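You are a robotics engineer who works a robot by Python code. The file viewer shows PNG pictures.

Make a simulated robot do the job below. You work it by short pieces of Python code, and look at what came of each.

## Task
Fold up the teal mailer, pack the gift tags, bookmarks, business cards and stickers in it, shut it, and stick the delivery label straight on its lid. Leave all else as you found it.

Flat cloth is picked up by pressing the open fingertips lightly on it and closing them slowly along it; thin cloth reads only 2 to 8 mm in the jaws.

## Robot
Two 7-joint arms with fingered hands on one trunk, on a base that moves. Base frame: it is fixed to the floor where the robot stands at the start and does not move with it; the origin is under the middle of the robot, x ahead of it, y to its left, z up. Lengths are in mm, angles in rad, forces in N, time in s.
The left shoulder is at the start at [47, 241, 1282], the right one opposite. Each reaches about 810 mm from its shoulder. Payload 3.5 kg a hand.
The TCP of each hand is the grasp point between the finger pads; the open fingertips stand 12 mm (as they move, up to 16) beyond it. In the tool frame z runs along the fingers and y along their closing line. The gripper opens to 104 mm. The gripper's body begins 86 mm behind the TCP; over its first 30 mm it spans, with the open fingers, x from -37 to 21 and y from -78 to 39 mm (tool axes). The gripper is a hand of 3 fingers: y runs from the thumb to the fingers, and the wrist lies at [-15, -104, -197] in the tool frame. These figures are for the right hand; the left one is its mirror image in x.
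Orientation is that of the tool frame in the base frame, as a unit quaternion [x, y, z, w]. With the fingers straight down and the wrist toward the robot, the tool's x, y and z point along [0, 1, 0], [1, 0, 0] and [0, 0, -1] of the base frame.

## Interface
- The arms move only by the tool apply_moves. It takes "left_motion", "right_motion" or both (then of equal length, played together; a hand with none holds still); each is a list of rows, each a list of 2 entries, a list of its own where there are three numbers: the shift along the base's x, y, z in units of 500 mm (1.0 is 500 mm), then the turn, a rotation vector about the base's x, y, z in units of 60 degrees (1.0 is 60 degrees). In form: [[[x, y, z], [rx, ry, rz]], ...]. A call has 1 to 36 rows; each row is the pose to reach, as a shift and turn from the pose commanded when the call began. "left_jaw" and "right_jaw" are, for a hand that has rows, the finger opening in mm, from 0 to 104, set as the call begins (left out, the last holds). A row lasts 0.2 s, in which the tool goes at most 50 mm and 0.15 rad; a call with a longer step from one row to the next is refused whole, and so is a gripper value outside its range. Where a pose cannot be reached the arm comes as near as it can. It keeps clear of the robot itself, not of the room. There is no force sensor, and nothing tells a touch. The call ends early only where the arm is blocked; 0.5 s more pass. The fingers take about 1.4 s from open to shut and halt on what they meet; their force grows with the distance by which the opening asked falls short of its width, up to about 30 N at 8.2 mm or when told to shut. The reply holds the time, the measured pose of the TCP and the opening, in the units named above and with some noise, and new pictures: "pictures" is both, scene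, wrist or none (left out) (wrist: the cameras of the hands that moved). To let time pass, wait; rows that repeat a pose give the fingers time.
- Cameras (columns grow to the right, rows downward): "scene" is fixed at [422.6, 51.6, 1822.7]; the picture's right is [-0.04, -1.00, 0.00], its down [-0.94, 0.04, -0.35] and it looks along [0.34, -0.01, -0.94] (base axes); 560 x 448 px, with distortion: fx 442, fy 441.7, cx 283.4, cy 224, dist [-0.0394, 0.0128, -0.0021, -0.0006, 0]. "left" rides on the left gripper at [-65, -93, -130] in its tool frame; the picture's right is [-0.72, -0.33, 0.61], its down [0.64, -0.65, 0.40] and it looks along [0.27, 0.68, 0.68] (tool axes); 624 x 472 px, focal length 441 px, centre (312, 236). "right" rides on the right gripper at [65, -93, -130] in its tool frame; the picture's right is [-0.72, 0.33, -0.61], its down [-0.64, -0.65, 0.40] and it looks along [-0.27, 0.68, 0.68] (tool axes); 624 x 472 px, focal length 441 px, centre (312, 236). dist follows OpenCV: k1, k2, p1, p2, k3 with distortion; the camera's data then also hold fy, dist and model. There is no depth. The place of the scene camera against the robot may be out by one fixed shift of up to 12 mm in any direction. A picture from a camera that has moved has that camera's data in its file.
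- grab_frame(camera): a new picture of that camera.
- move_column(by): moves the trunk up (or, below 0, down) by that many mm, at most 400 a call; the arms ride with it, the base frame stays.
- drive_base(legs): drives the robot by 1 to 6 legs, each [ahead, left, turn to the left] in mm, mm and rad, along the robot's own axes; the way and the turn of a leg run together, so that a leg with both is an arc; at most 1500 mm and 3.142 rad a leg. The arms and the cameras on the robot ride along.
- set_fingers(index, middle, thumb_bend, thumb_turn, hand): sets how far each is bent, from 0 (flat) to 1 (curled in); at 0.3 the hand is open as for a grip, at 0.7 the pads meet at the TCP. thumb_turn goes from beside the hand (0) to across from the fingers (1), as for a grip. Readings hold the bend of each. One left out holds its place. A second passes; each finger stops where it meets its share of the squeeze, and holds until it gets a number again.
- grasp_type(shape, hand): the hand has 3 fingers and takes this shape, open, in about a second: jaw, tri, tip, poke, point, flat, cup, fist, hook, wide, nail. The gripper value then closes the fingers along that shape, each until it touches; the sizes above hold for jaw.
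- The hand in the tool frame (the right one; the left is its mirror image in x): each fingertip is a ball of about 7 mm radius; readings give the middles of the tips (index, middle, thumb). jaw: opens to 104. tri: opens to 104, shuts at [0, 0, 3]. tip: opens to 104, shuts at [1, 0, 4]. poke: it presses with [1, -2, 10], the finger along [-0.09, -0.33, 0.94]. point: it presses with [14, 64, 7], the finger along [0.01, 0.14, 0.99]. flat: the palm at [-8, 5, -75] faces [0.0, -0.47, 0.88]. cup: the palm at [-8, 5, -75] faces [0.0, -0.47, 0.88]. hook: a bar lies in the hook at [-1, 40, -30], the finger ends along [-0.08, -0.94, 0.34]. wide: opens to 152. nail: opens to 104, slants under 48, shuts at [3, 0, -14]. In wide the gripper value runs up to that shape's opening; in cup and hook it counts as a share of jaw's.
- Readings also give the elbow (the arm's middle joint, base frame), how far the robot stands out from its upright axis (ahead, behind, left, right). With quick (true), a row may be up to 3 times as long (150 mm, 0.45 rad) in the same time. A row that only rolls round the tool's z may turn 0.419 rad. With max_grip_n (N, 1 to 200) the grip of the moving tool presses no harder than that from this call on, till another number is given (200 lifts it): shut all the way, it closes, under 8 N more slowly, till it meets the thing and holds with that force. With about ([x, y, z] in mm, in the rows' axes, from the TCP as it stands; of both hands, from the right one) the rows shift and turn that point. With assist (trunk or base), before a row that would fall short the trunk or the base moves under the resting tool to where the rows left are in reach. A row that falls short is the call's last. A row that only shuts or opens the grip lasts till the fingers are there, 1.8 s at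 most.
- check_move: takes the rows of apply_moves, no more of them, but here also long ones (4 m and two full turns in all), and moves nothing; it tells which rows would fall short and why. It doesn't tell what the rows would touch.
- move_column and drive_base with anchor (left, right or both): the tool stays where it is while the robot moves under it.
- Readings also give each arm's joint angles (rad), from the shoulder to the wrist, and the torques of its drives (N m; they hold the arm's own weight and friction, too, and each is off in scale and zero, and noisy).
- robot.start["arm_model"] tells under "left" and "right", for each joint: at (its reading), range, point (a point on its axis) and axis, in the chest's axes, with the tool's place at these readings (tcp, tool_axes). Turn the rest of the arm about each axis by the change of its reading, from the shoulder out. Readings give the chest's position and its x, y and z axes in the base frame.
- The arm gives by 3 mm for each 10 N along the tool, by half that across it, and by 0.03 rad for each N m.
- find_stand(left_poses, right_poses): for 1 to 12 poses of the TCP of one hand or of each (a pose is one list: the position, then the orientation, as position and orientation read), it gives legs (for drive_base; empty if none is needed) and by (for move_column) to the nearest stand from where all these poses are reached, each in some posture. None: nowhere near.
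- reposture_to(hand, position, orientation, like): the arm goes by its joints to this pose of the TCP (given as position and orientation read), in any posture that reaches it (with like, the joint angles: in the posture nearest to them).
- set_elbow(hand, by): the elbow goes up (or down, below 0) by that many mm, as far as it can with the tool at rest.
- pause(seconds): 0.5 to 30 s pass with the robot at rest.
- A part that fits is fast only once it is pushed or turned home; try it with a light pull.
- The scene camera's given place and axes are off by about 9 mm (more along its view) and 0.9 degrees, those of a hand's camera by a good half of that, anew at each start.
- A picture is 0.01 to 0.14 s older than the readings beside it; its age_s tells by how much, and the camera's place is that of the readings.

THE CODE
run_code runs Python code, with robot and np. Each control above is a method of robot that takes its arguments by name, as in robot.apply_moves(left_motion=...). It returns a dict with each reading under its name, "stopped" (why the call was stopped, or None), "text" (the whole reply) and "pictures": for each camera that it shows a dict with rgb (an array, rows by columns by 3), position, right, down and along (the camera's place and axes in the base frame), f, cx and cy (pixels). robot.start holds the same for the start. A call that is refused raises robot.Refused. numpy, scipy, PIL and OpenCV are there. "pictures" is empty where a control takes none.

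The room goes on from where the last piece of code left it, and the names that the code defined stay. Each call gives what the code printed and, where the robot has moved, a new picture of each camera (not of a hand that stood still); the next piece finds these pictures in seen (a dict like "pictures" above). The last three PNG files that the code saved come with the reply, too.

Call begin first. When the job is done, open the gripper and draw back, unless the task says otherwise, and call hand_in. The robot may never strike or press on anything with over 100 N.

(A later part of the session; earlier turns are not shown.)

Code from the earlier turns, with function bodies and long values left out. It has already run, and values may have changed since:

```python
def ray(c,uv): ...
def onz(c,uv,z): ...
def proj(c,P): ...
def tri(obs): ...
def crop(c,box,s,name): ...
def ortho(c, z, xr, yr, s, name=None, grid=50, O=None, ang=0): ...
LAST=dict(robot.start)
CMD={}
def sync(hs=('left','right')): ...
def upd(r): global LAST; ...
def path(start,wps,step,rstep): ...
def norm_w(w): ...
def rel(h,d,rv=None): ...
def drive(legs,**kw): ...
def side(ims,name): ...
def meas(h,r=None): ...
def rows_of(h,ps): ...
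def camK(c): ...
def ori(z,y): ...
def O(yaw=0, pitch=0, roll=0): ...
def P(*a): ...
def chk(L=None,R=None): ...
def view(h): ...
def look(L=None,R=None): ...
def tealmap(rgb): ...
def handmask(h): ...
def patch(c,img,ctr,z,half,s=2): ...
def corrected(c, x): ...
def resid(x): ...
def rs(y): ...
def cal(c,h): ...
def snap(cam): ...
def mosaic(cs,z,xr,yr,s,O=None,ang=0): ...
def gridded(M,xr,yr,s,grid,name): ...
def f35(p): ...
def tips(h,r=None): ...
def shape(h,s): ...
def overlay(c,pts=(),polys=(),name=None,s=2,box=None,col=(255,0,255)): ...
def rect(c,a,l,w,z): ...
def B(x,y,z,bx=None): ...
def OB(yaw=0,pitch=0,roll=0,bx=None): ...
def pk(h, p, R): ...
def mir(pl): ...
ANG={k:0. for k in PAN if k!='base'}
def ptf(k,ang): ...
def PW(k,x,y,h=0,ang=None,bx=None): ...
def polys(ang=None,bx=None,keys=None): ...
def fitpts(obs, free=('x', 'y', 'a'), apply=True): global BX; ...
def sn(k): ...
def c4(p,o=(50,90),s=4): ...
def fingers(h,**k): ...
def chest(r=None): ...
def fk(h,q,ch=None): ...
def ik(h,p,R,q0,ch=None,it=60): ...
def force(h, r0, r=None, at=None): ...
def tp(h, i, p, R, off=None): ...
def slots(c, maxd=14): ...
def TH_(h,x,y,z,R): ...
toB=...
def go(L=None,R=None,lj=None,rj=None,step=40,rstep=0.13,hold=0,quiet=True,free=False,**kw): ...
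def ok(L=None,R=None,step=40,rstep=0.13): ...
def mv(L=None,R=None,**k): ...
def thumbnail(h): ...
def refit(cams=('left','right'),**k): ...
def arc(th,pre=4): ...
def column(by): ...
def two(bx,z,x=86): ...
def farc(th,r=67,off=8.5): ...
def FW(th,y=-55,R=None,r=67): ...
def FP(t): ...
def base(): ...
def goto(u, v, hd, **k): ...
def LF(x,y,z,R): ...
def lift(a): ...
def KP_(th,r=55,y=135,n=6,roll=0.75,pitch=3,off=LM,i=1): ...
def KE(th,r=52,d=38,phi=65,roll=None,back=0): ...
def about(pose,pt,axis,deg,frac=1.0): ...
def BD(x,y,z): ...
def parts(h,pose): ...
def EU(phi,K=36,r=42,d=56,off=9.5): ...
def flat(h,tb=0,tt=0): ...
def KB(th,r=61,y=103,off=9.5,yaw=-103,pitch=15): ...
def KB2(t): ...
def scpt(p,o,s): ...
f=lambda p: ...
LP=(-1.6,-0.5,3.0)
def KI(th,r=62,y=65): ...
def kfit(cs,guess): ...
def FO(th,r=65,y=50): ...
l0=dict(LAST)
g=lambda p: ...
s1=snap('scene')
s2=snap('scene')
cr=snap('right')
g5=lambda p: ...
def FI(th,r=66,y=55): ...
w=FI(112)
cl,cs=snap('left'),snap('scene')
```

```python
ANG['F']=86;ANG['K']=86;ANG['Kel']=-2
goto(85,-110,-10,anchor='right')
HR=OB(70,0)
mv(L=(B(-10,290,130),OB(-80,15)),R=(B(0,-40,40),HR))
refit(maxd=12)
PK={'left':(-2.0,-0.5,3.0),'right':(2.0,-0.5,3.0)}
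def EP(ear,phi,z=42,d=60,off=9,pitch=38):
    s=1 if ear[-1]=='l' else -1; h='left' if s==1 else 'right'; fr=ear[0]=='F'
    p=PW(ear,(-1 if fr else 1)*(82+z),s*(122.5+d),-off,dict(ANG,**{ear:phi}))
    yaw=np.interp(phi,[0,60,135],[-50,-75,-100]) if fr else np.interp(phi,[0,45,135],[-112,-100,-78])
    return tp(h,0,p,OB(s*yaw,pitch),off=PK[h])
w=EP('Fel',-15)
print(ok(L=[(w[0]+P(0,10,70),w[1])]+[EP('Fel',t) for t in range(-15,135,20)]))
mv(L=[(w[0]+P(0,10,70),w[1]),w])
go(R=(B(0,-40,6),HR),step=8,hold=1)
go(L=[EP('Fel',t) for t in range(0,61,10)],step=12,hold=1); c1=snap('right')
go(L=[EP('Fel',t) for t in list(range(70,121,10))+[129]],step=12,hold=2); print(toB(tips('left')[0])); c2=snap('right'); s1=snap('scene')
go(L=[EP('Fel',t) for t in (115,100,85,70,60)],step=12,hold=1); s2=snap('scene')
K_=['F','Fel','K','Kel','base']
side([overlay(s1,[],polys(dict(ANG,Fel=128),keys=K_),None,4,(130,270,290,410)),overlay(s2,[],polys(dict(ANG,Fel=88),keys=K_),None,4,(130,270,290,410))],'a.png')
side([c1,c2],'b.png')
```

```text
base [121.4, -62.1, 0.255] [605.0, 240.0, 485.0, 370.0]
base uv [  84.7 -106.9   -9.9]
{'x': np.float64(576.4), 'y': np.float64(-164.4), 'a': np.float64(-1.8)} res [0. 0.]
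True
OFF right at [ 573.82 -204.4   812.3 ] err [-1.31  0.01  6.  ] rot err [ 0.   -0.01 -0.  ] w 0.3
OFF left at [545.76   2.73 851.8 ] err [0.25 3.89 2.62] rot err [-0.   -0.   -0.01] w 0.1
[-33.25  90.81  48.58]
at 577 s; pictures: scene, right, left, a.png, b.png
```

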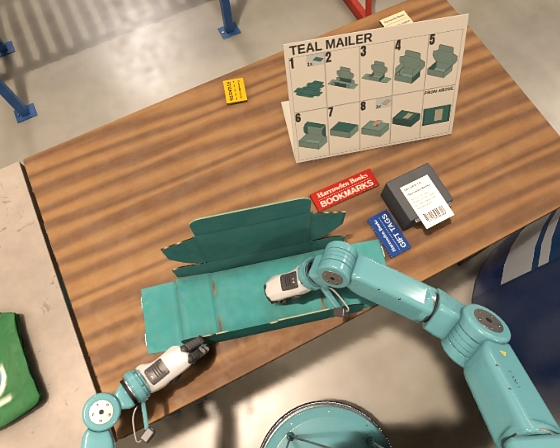

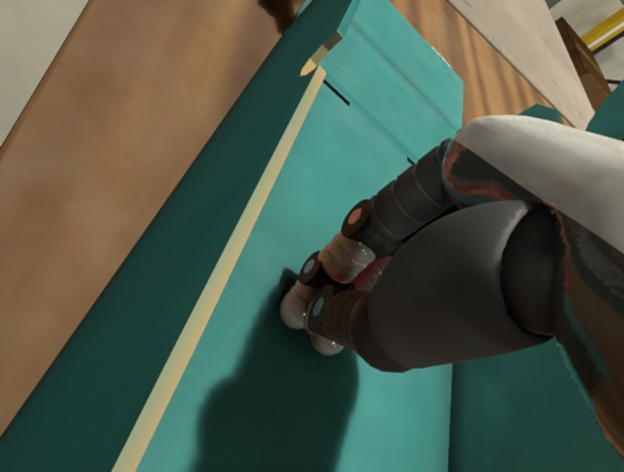

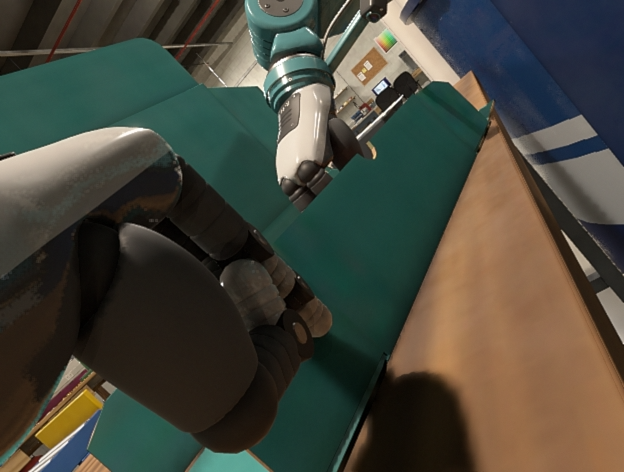

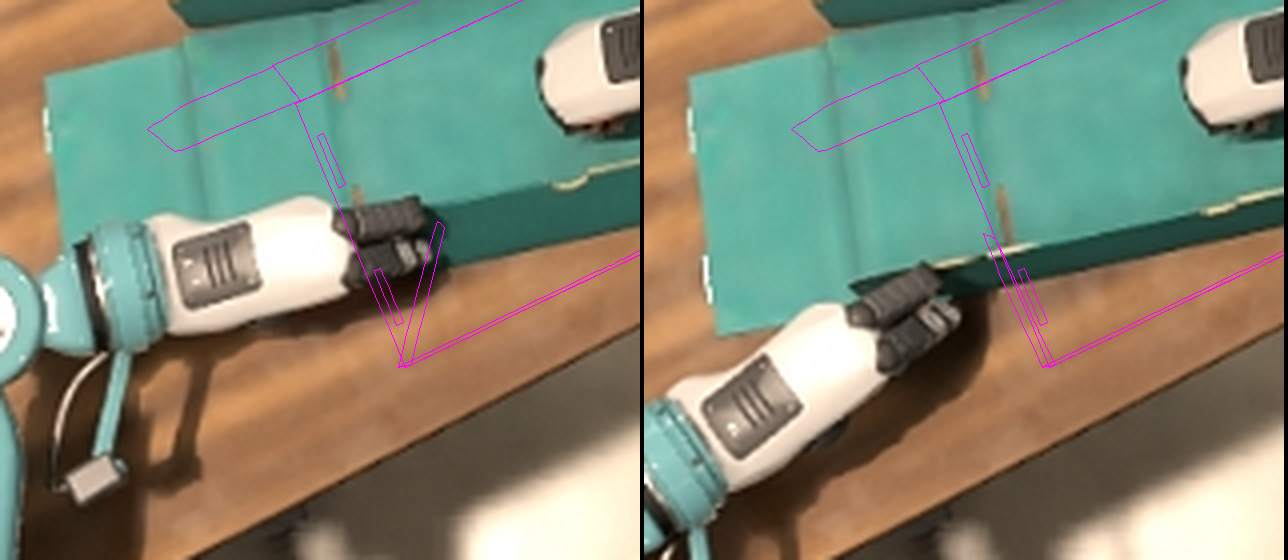

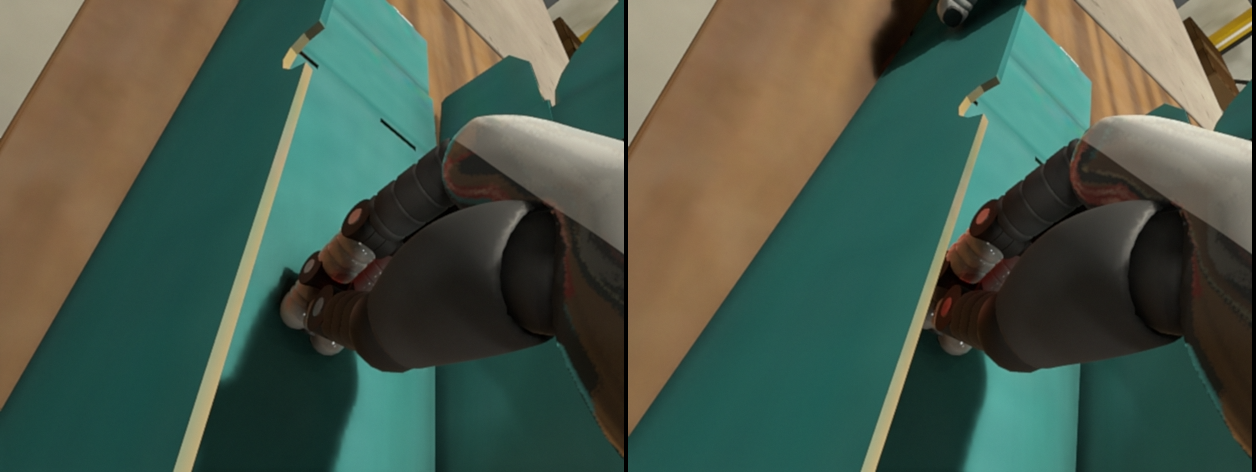

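```python
go(L=rel('left',(-25,25,20)),R=rel('right',(0,0,30)))
mv(L=[rel('left',(0,20,80)),(P(600,170,930),O(-85,10))],R=(P(560,-230,930),O(50,0)))
cs=snap('scene')
crop(cs,(120,180,400,400),4,'a.png')
BX=np.array([600,-165,-16.])
fitpts([(cs,(141.5,289),'Il',76,287.5),(cs,(148,353.5),'Il',-76,287.5),(cs,(213.5,288),'base',42.5,119.5),(cs,(220,324),'base',-42.5,119.5)])
refit(maxd=15)
cl=snap('left'); overlay(cl,[],polys(),'b.png',2);overlay(cs,[],polys(),'a.png',4,(120,180,400,400));
```

```text
{'x': np.float64(594.6), 'y': np.float64(-174.3), 'a': np.float64(-15.3)} res [0.4 0.5 0.4 0.4]
too few slots 1
at 580 s; pictures: scene, right, left, b.png, a.png
```

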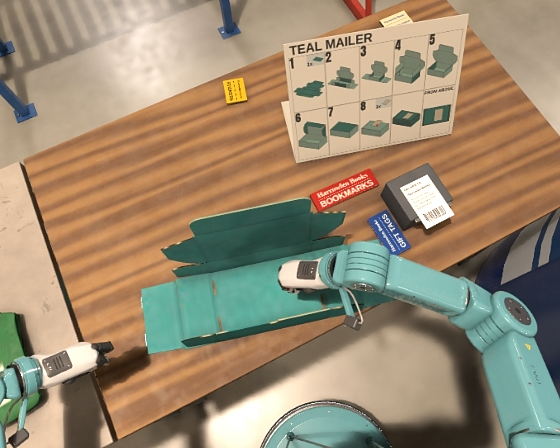

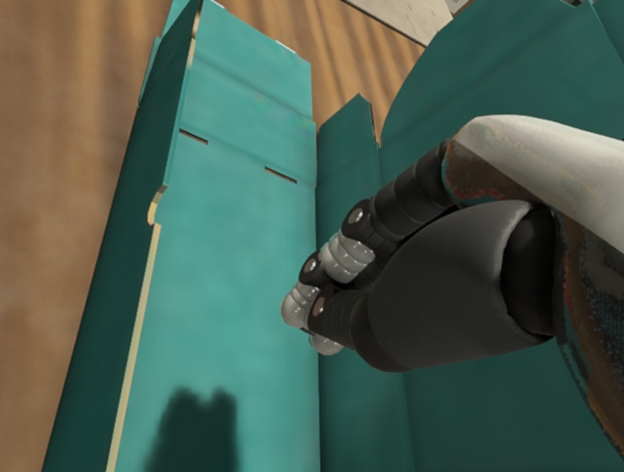

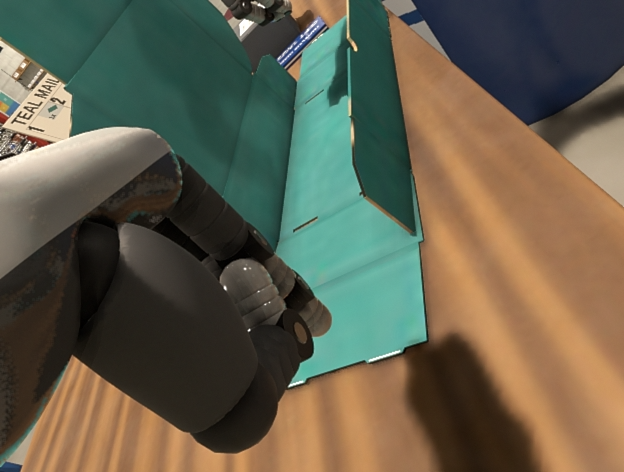

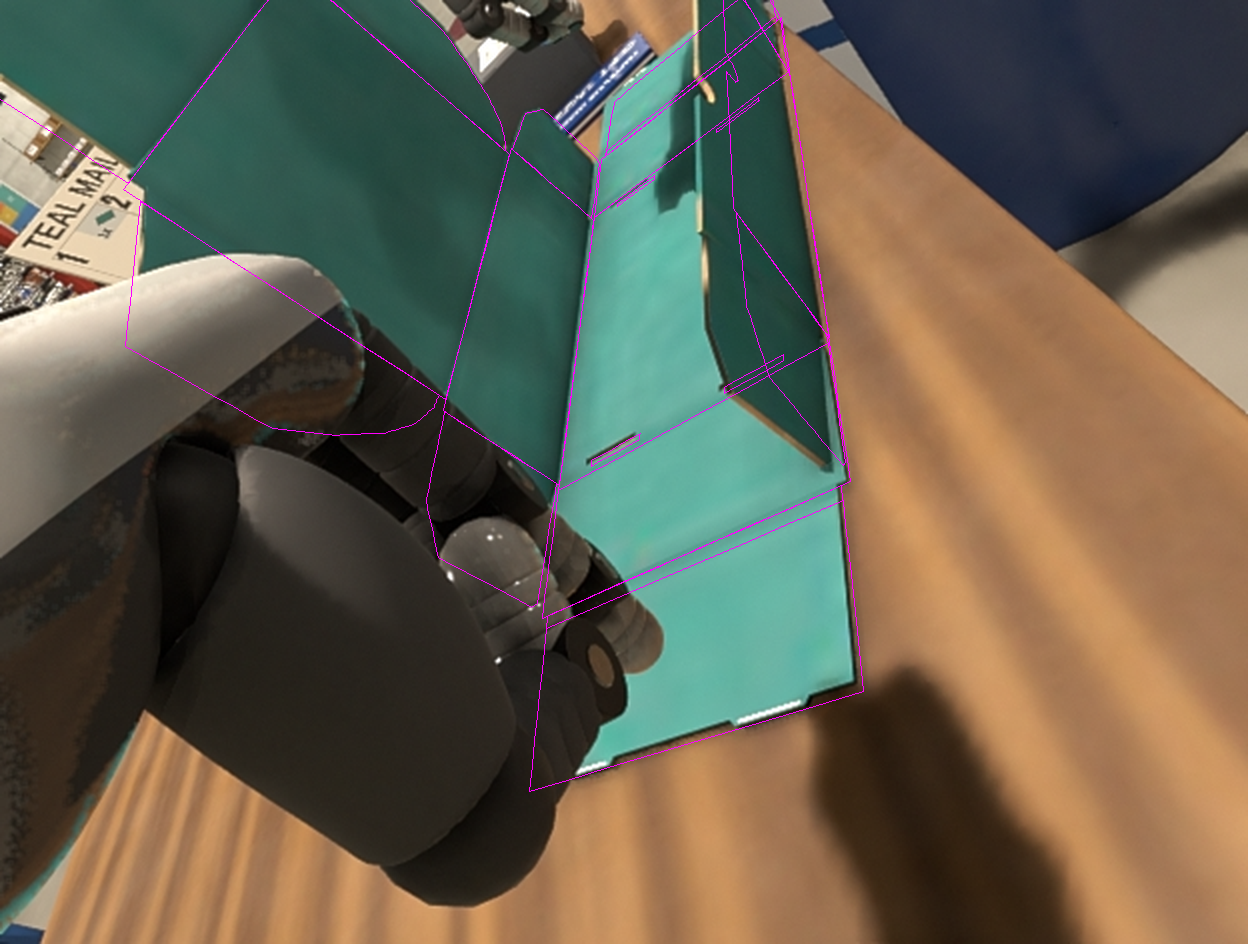

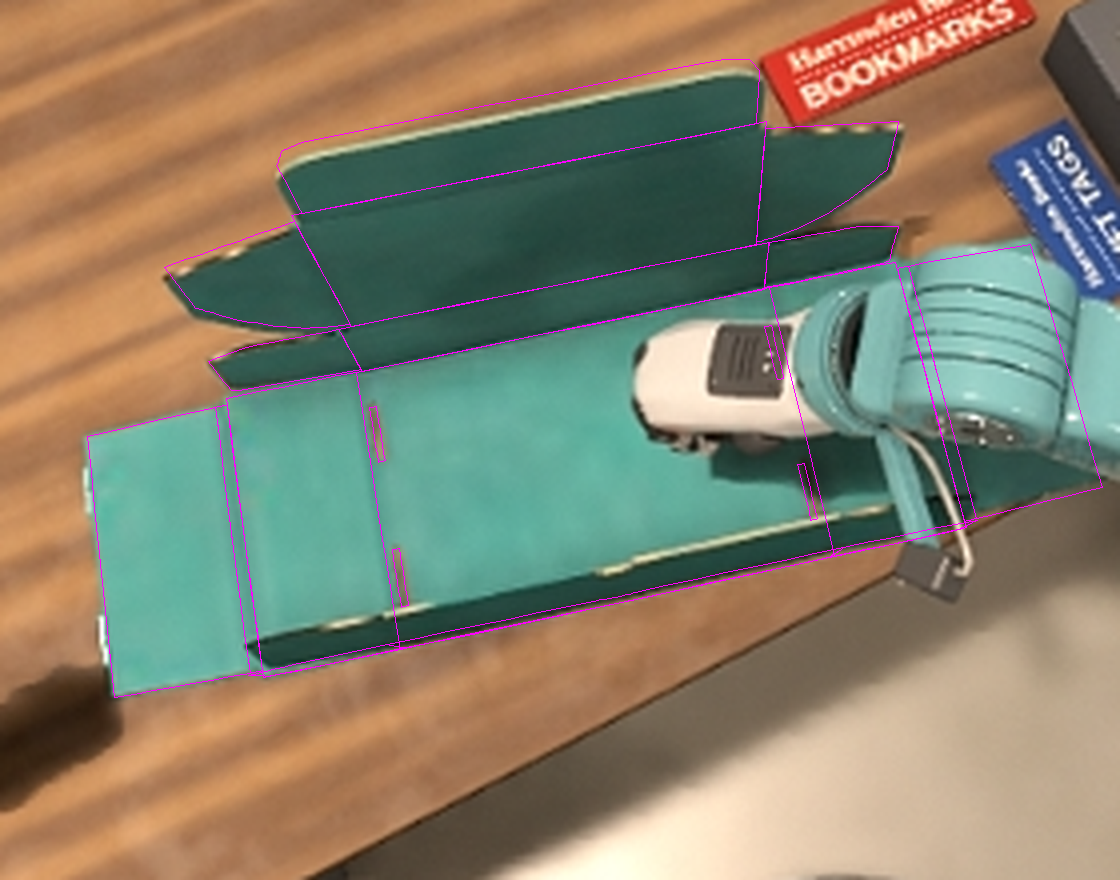

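```python
cl,cr=snap('left'),snap('right')
fitpts([(cl,(350,116),'F',-160,122.5),(cr,(162,185),'F',-160,10),(cr,(157,224),'F',-160,-10),(cs,scpt((610,572),(120,180),4),'F',-154,0)],('F',))
def FPIN(F,y=25,r=58,back=0,bx=None,dz=0):
    p=PW('F',-82-r-back,y,0,dict(ANG,F=F),bx); return (p+P(0,0,dz),OB(0,90-F,0,bx))
go(rj=40)
mv(R=[(FPIN(98,back=60)[0],OB(25,-4)),FPIN(98,back=50)],L=(P(620,230,930),O(-80,10)))
go(R=FPIN(98),step=12,hold=1); go(rj=0,max_grip_n=200,quiet=False)
T=np.array([580,-100,0.])
go(R=[FPIN(97,bx=BX+(T-BX)*t,dz=1) for t in np.linspace(0,1,12)[1:]],hold=1); BX=T
cs=snap('scene'); overlay(cs,[],polys(),'a.png',4,(90,180,400,430));
```

```text
{'F': np.float64(98.9)} res [1.6 2.  5.4 1.4]
 right at [ 528.89 -131.59  857.5 ] err [-1.06 -0.96 -1.24] rot err [-0.  0.  0.] w 0.1
at 590 s; pictures: scene, right, left, a.png
```

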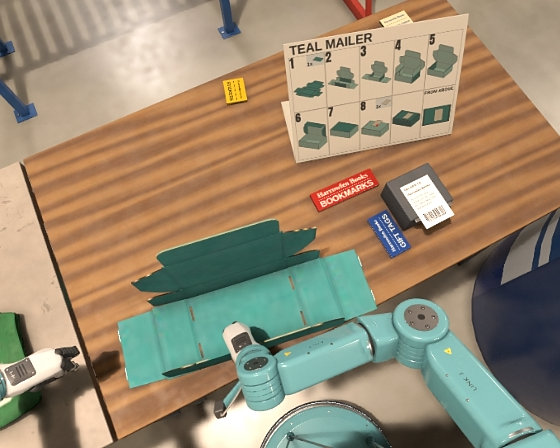

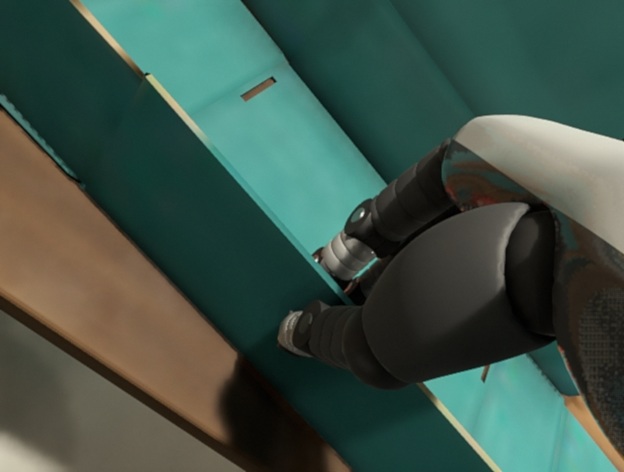

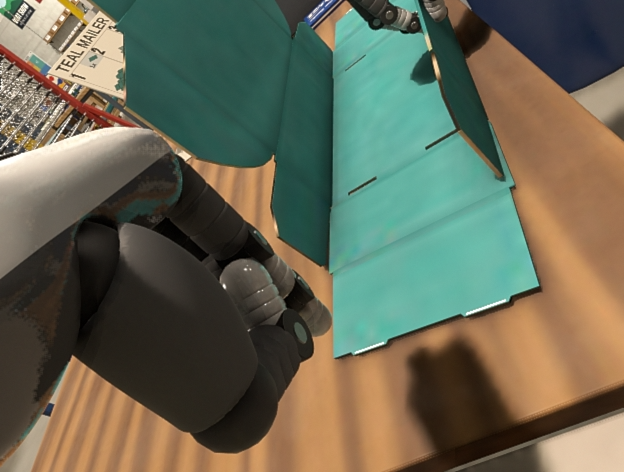

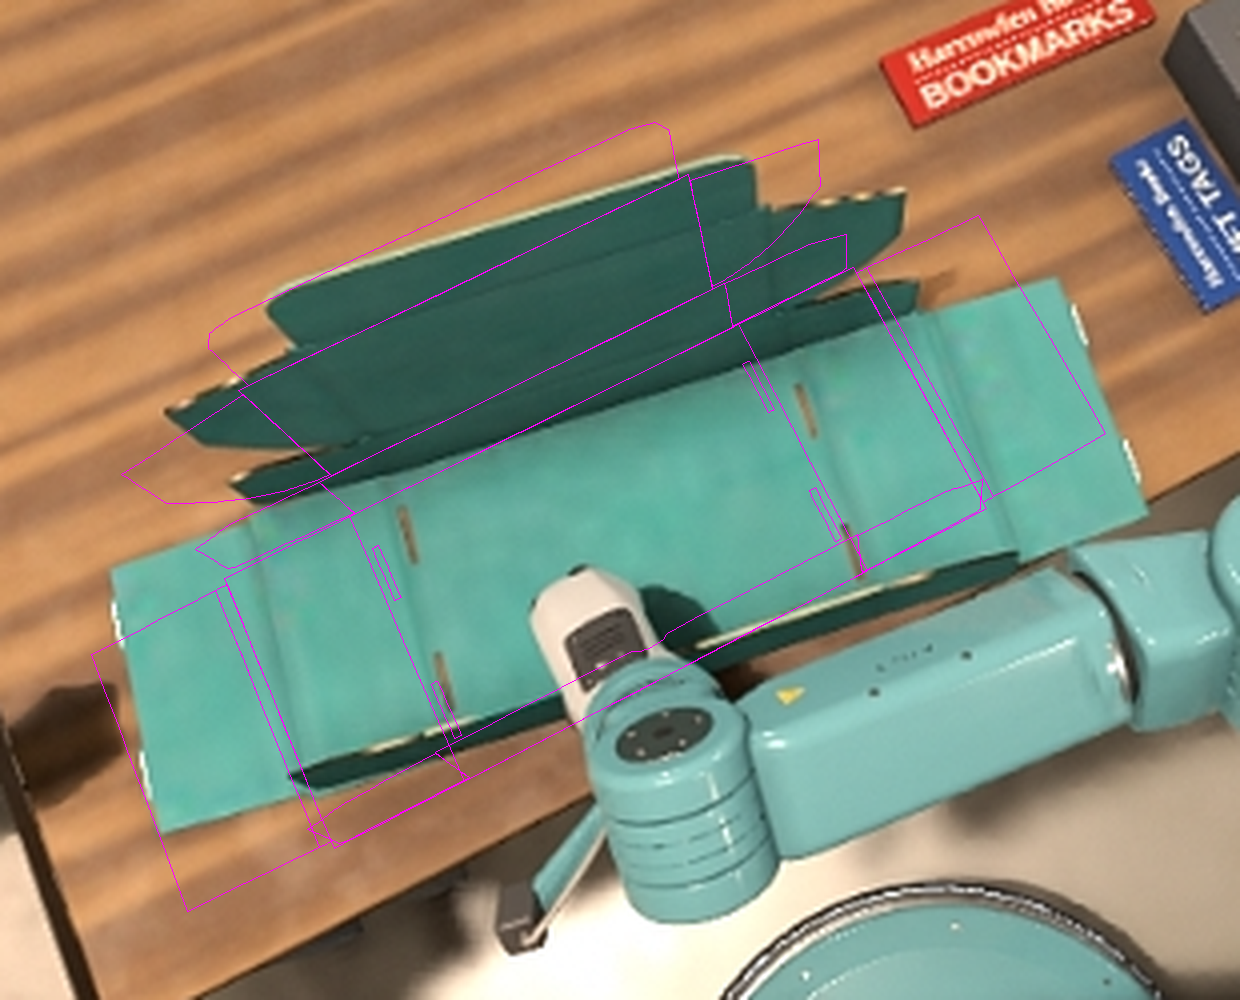

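```python
f=lambda p:scpt(p,(90,180),4)
fitpts([(cs,f((111,569)),'Il',76,287.5),(cs,f((162,834)),'Il',-76,287.5),(cs,f((1058,277)),'Ir',76,-287.5),(cs,f((1147,514)),'Ir',-76,-287.5),(cs,f((408,535)),'base',42.5,119.5),(cs,f((806,411)),'base',42.5,-119.5)])
print(toB(meas('right')[0]),[toB(t) for t in tips('right')])
y0=toB(meas('right')[0])[1]
go(R=FPIN(97,y=y0),hold=1); r0=dict(LAST)
go(R=[FPIN(95,y=y0,dz=-4),FPIN(88,y=y0,dz=-4),FPIN(80,y=y0,dz=-4)],hold=1); print(force('right',r0),[toB(t) for t in tips('right')])
ANG['F']=81
cl,cs=snap('left'),snap('scene'); overlay(cs,[],polys(),'a.png',4,(90,180,400,430)); overlay(cl,[],polys(),'b.png',2);
```

```text
{'x': np.float64(574.3), 'y': np.float64(-111.9), 'a': np.float64(-9.5)} res [0.8 0.8 1.4 0.8 0.6 0.4]
[-74.96  23.8   58.8 ] [array([-70.16,  31.  ,  53.82]), array([-68.15,  12.57,  54.71]), array([-81.13,  22.75,  56.24])]
[1.45 0.6  4.94] [array([-85.37,  29.59,  52.6 ]), array([-86.45,   8.68,  52.17]), array([-97.39,  23.15,  51.2 ])]
at 592 s; pictures: scene, right, a.png, b.png
```

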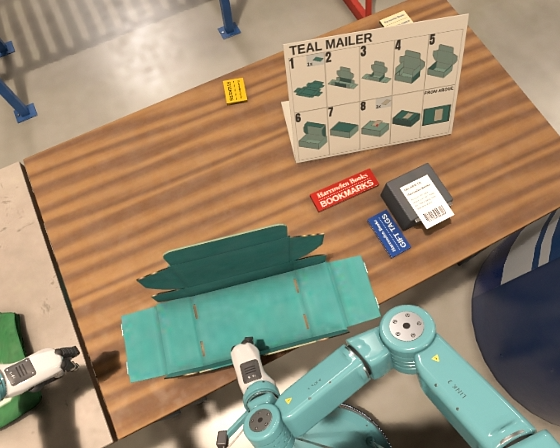

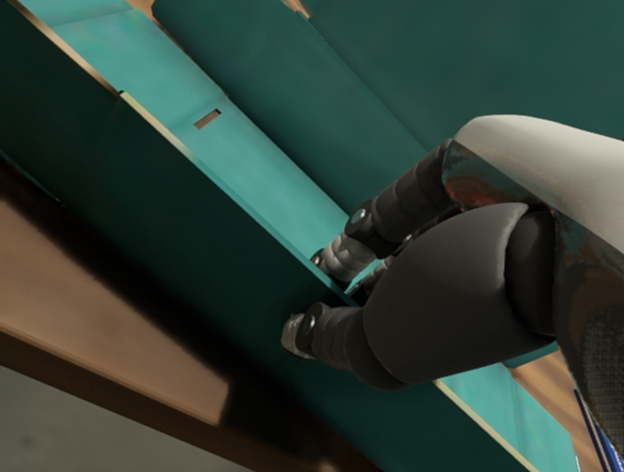

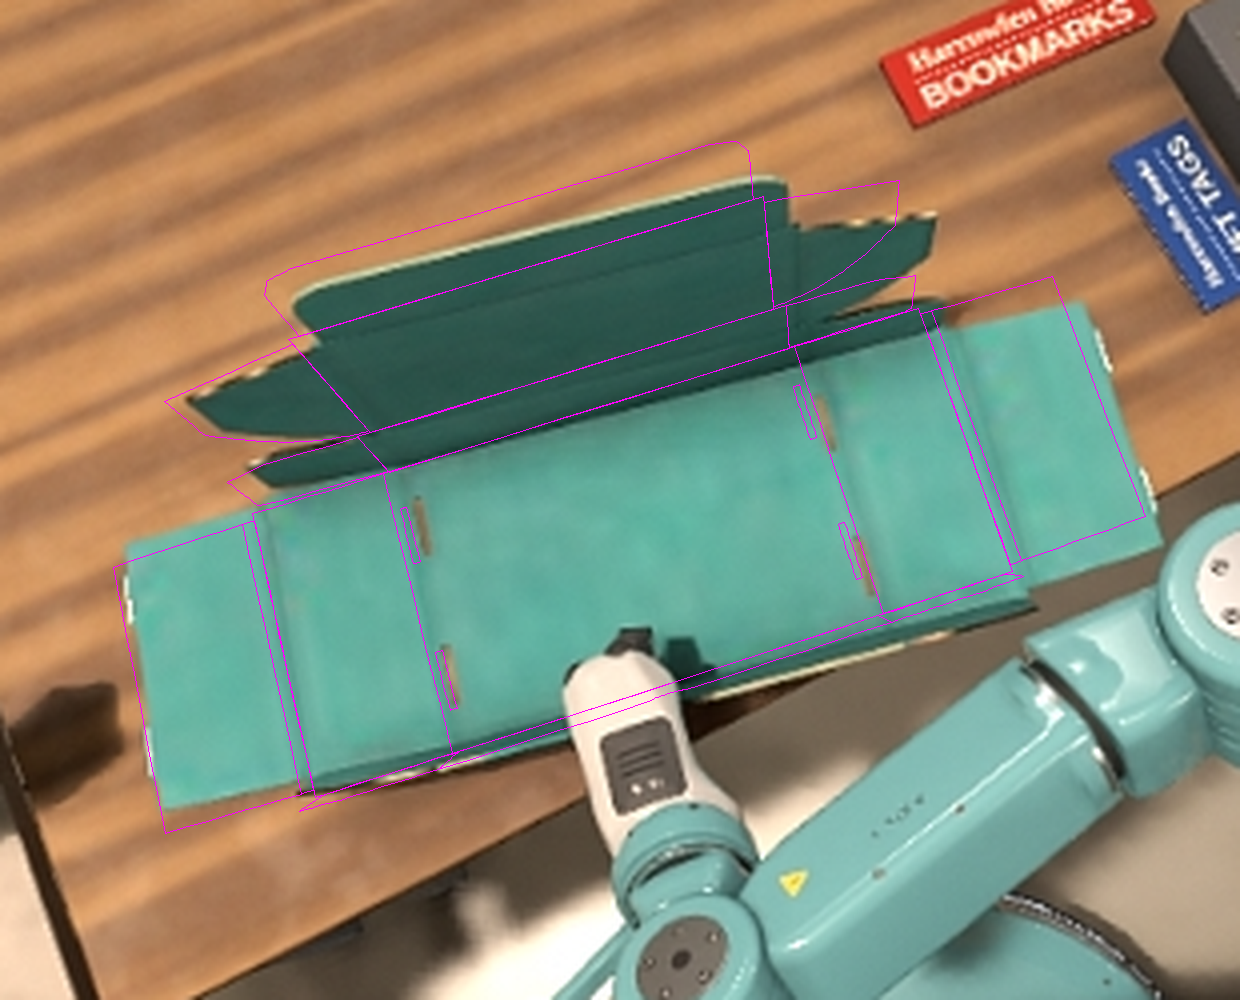

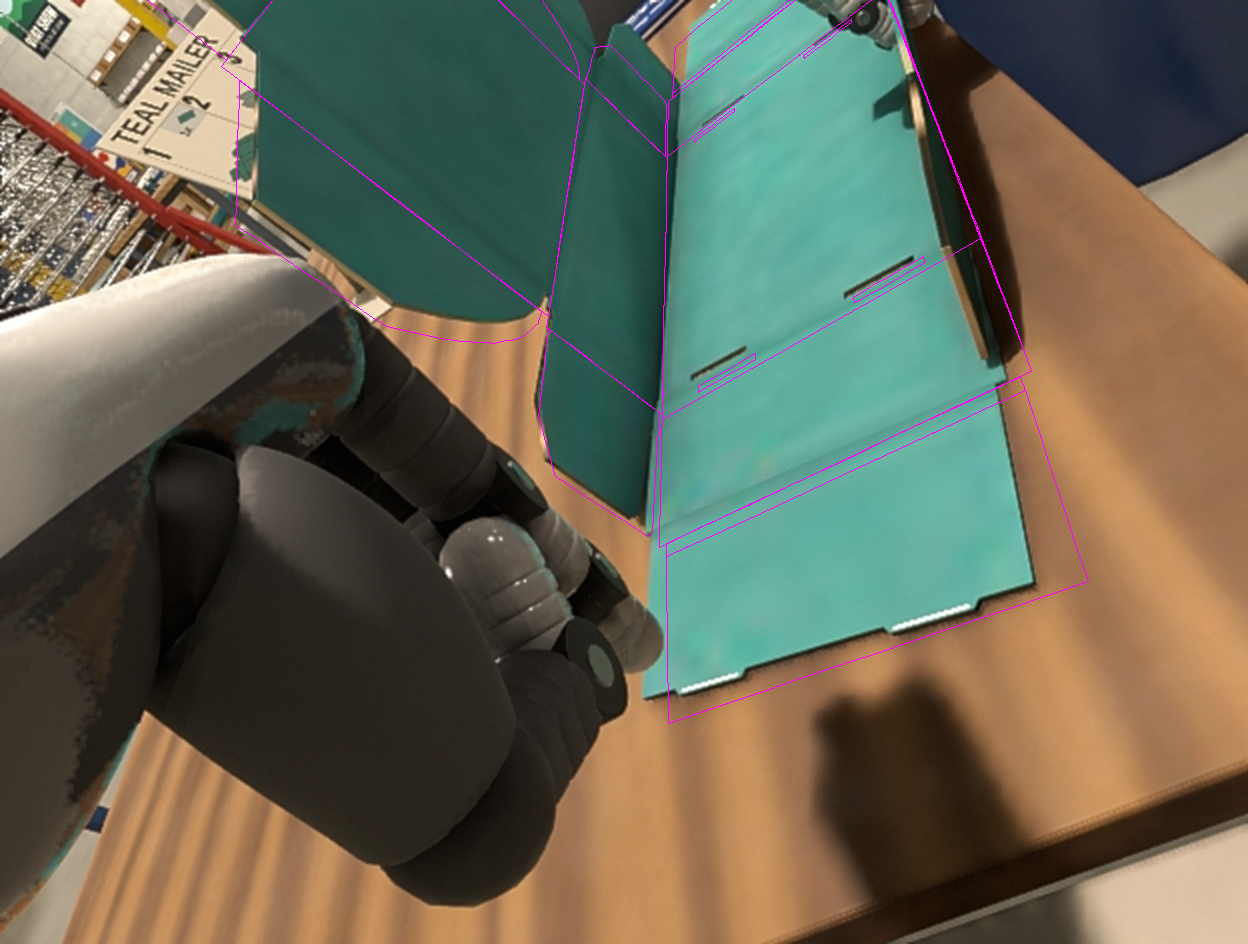

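```python
fitpts([(cs,f((125,543)),'Il',76,287.5),(cs,f((165,811)),'Il',-76,287.5),(cs,f((1083,302)),'Ir',76,-287.5),(cs,f((1161,546)),'Ir',-76,-287.5),(cl,(517,292),'Il',-76,287.5),(cl,(323,349),'Il',76,287.5),(cl,(440,138),'base',-42.5,119.5),(cl,(359,181),'base',42.5,119.5),(cl,(458,62),'F',-160,122.5)],('x','y','a','F'))
def pointer(h):
    if LAST[h+'_shape']!='poke': shape(h,'poke'); upd(robot.pause(seconds=1))
    upd(robot.set_fingers(hand=h,index=0.28)); upd(robot.pause(seconds=4)); PK[h]=tuple(LAST[h+'_fingertips'][0]); print(h,LAST[h+'_bend'],LAST[h+'_fingertips'])
pointer('left')
def EP(ear,phi,z=45,d=62,off=8.5,pitch=12):
    s=1 if ear[-1]=='l' else -1; h='left' if s==1 else 'right'; fr=ear[0]=='F'
    p=PW(ear,(-1 if fr else 1)*(82+z),s*(122.5+d),-off,dict(ANG,**{ear:phi}))
    yaw=-28-0.58*phi if fr else np.interp(phi,[0,45,135],[-115,-103,-70])
    return tp(h,0,p,OB(s*yaw,pitch),off=PK[h])
w=EP('Fel',-15)
print(ok(L=[(w[0]+P(0,10,70),w[1])]+[EP('Fel',t) for t in range(-15,135,20)]))
mv(L=[(w[0]+P(0,10,70),w[1]),w])
go(L=[EP('Fel',t) for t in range(0,61,10)],step=12,hold=1); print(toB(tips('left')[0]))
overlay(snap('scene'),tips('left'),polys(dict(ANG,Fel=60),keys=K_),'a.png',6,(100,270,290,440));
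```

```text
{'x': np.float64(568.9), 'y': np.float64(-115.9), 'a': np.float64(-13.2), 'F': np.float64(84.9)} res [ 1.   1.2  1.5  2.3  6.1  5.   1.7  1.5 25.2]
left [0.28, 0.93, 1.0, 1.0] [[-5.5, 61.4, 2.5], [8.7, -2.8, -47.7], [-6.0, -3.3, -41.1]]
('left hand would fall short', 'row 3 (row 3: joint 4 at its end (1 is at the shoulder); short by 16.0 mm and 0.07 rad; another posture of the arm reaches the last pose; with assist the robot looks for a place from which the rows are in reach)')
False
('left hand would fall short', 'row 3 (row 3: joint 4 at its end (1 is at the shoulder); short by 16.0 mm and 0.07 rad; another posture of the arm reaches the last pose; with assist the robot looks for a place from which the rows are in reach)')
Traceback (most recent call last):
  File "code87", line 14, in <module>
    mv(L=[(w[0]+P(0,10,70),w[1]),w])
    ~~^^^^^^^^^^^^^^^^^^^^^^^^^^^^^^
  File "code32", line 42, in mv
    if not ok(L,R): raise RuntimeError('not in reach')
                    ^^^^^^^^^^^^^^^^^^^^^^^^^^^^^^^^^^
RuntimeError: not in reach
at 597 s; pictures: scene, left
```

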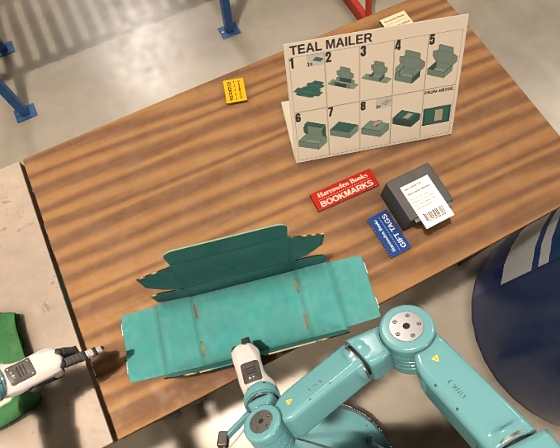

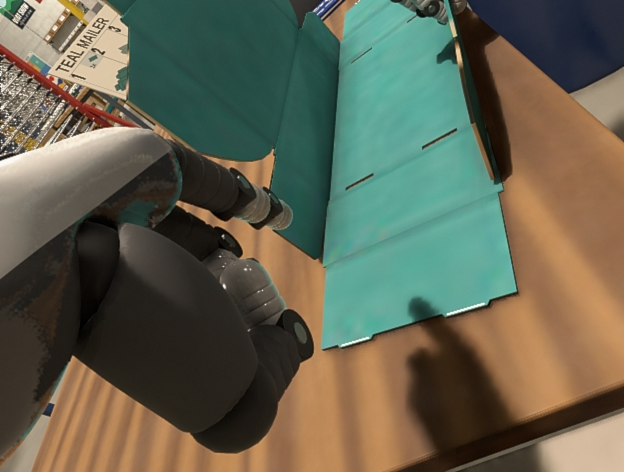

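```python
ANG['F']=80
fitpts([(cs,f((125,543)),'Il',76,287.5),(cs,f((165,811)),'Il',-76,287.5),(cs,f((1083,302)),'Ir',76,-287.5),(cs,f((1161,546)),'Ir',-76,-287.5),(cl,(517,292),'Il',-76,287.5),(cl,(323,349),'Il',76,287.5),(cl,(440,138),'base',-42.5,119.5),(cl,(359,181),'base',42.5,119.5)])
w=EP('Fel',-15)
A=[tp('left',0,B(-70,250,75),OB(-55,12),off=PK['left']),tp('left',0,B(-120,225,50),OB(-35,12),off=PK['left']),w]
print(ok(L=A+[EP('Fel',t) for t in range(-15,135,20)]))
mv(L=A)
go(L=[EP('Fel',t) for t in range(0,61,10)],step=12,hold=1); print(toB(tips('left')[0]))
overlay(snap('scene'),tips('left'),polys(dict(ANG,Fel=60),keys=K_),'a.png',6,(100,270,290,440));
```

```text
{'x': np.float64(569.7), 'y': np.float64(-119.2), 'a': np.float64(-12.8)} res [1.8 1.2 0.3 0.5 1.7 2.2 1.  0.9]
True
[-50.56 160.35  52.56]
at 604 s; pictures: scene, left, a.png
```

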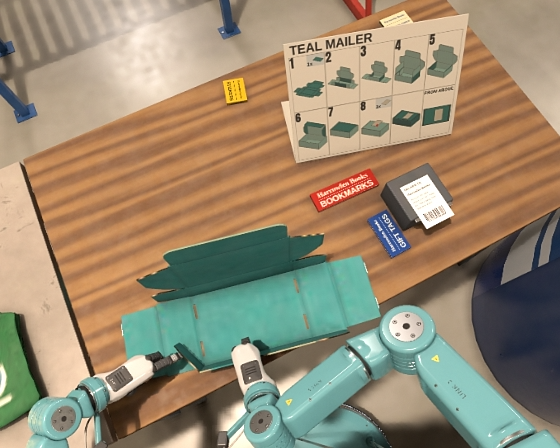

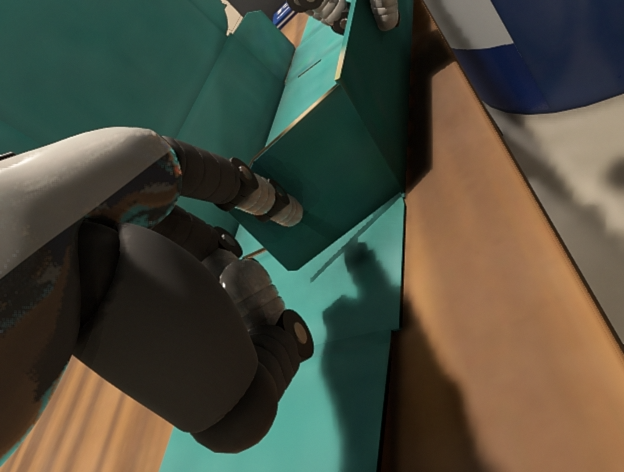

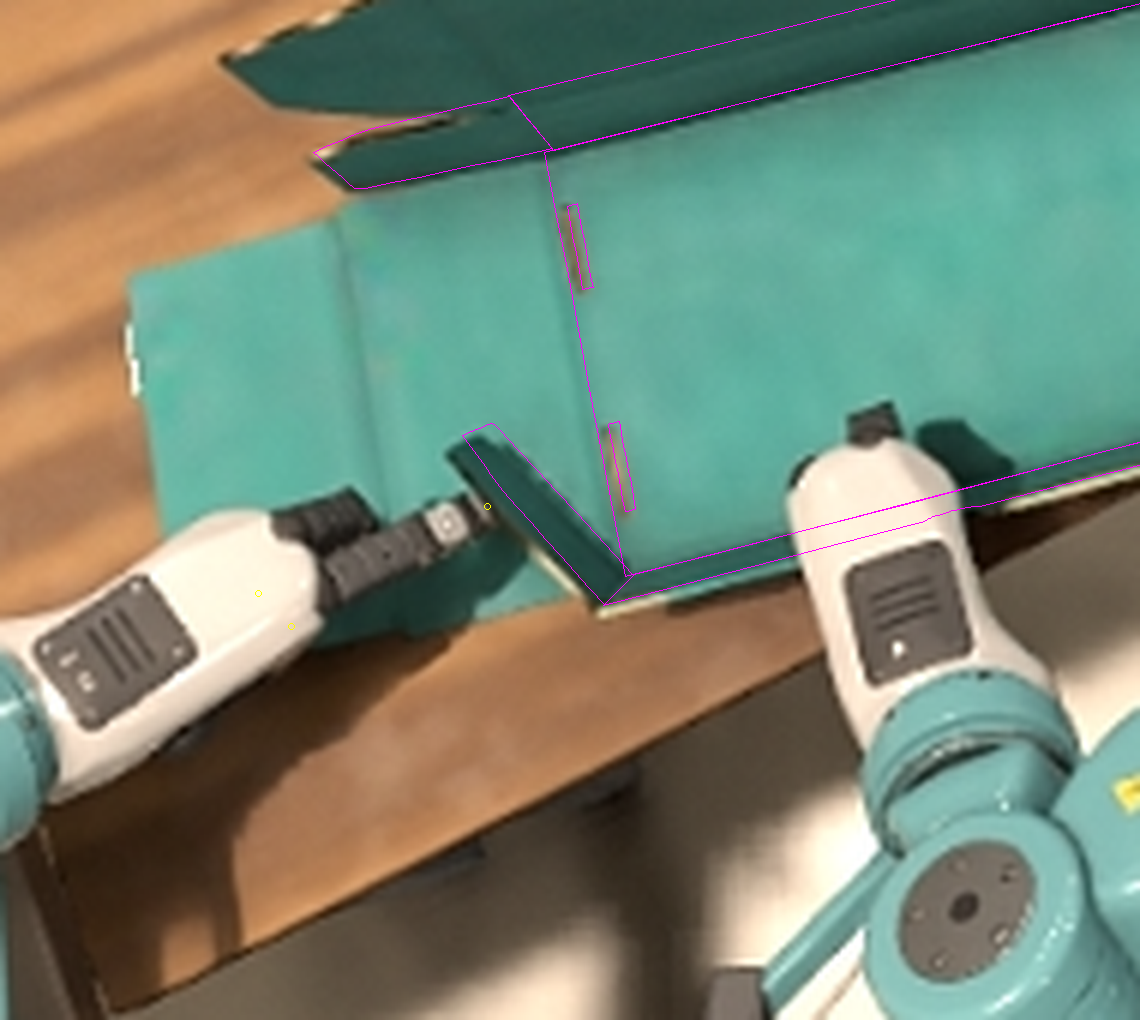

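```python
go(L=[EP('Fel',t) for t in list(range(70,131,10))+[134]],step=12,hold=3); print(toB(tips('left')[0])); s1=snap('scene'); c1=snap('left')
go(L=[EP('Fel',t) for t in (115,100,85,70,58)],step=12,hold=1); s2=snap('scene'); c2=snap('left')
side([overlay(s1,[],polys(dict(ANG,Fel=130),keys=K_),None,5,(150,290,280,400)),overlay(s2,[],polys(dict(ANG,Fel=88),keys=K_),None,5,(150,290,280,400))],'a.png')
side([overlay(c1,[],polys(dict(ANG,Fel=130),keys=K_),None,1),overlay(c2,[],polys(dict(ANG,Fel=88),keys=K_),None,1)],'b.png')
```

```text
[-48.86  92.25  57.29]
at 610 s; pictures: scene, a.png, b.png
```

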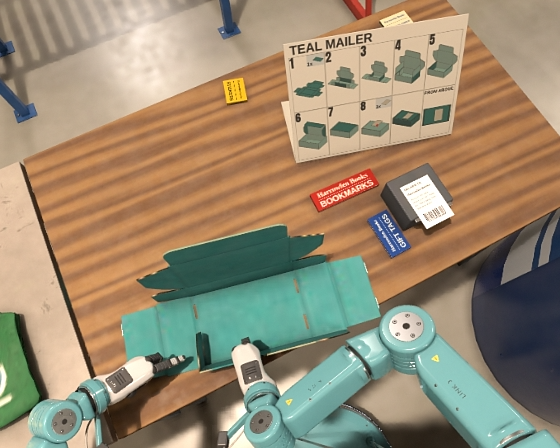

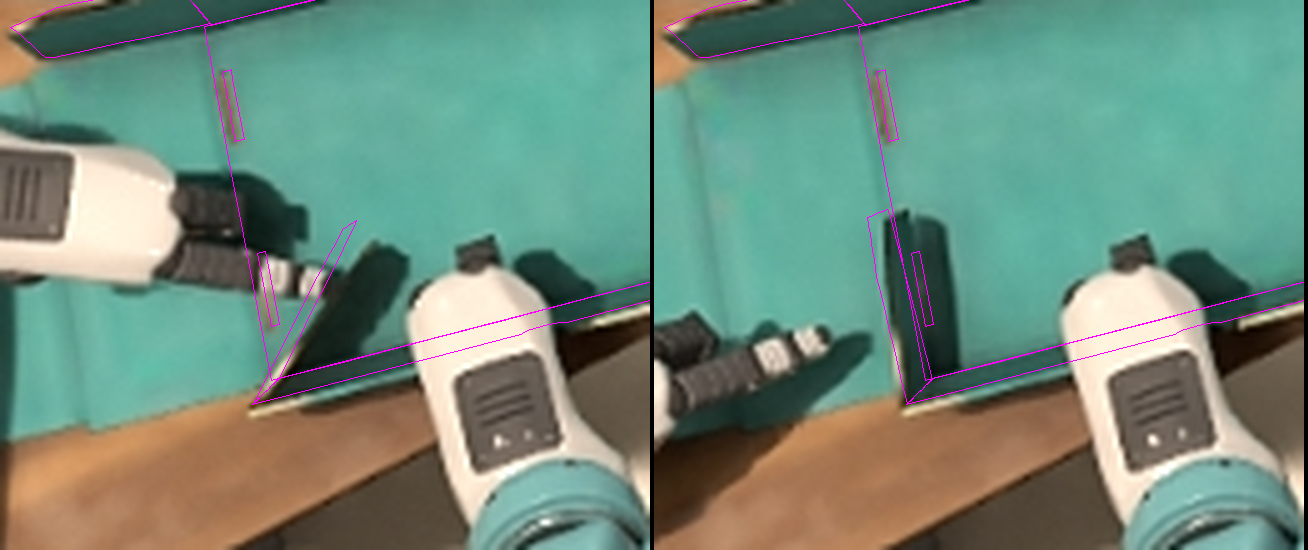

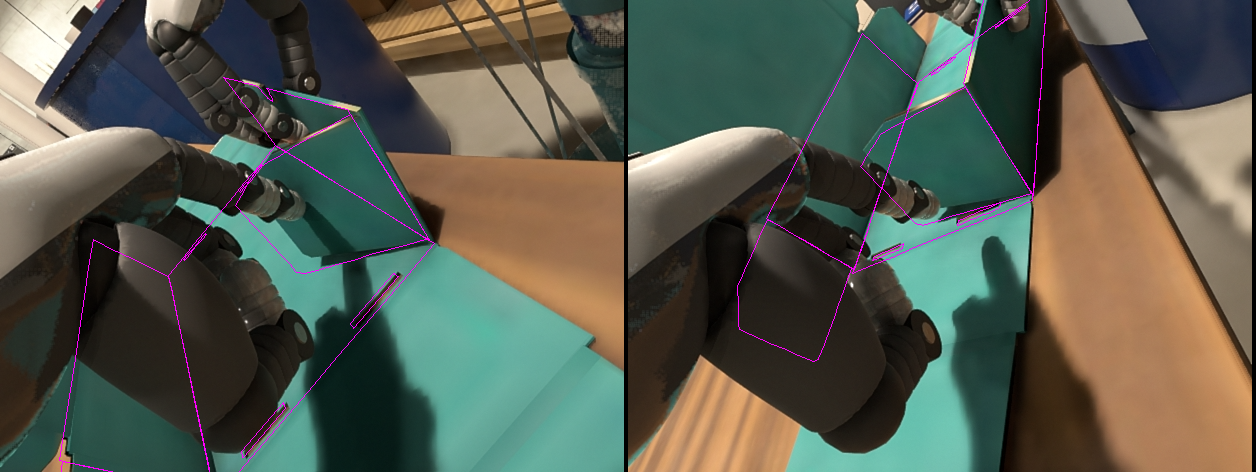

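```python
ANG['Fel']=94
go(R=FPIN(84,y=y0,dz=0),hold=1); go(rj=36)
p,Rc=CMD['right']; go(R=(p+P(0,0,55),Rc),L=rel('left',(0,40,10)))
go(rj=0)
HB=OB(5,0)
mv(R=[(B(0,-10,115),HB),(B(20,-10,30),HB)])
go(R=(B(46,-10,24),HB),step=8,hold=1)
cs=snap('scene');cl=snap('left'); ANG['F']=85
overlay(cs,[],polys(),'a.png',4,(90,180,400,430)); overlay(cl,[],polys(),'b.png',2);
```

```text
at 618 s; pictures: scene, right, left, a.png, b.png
```

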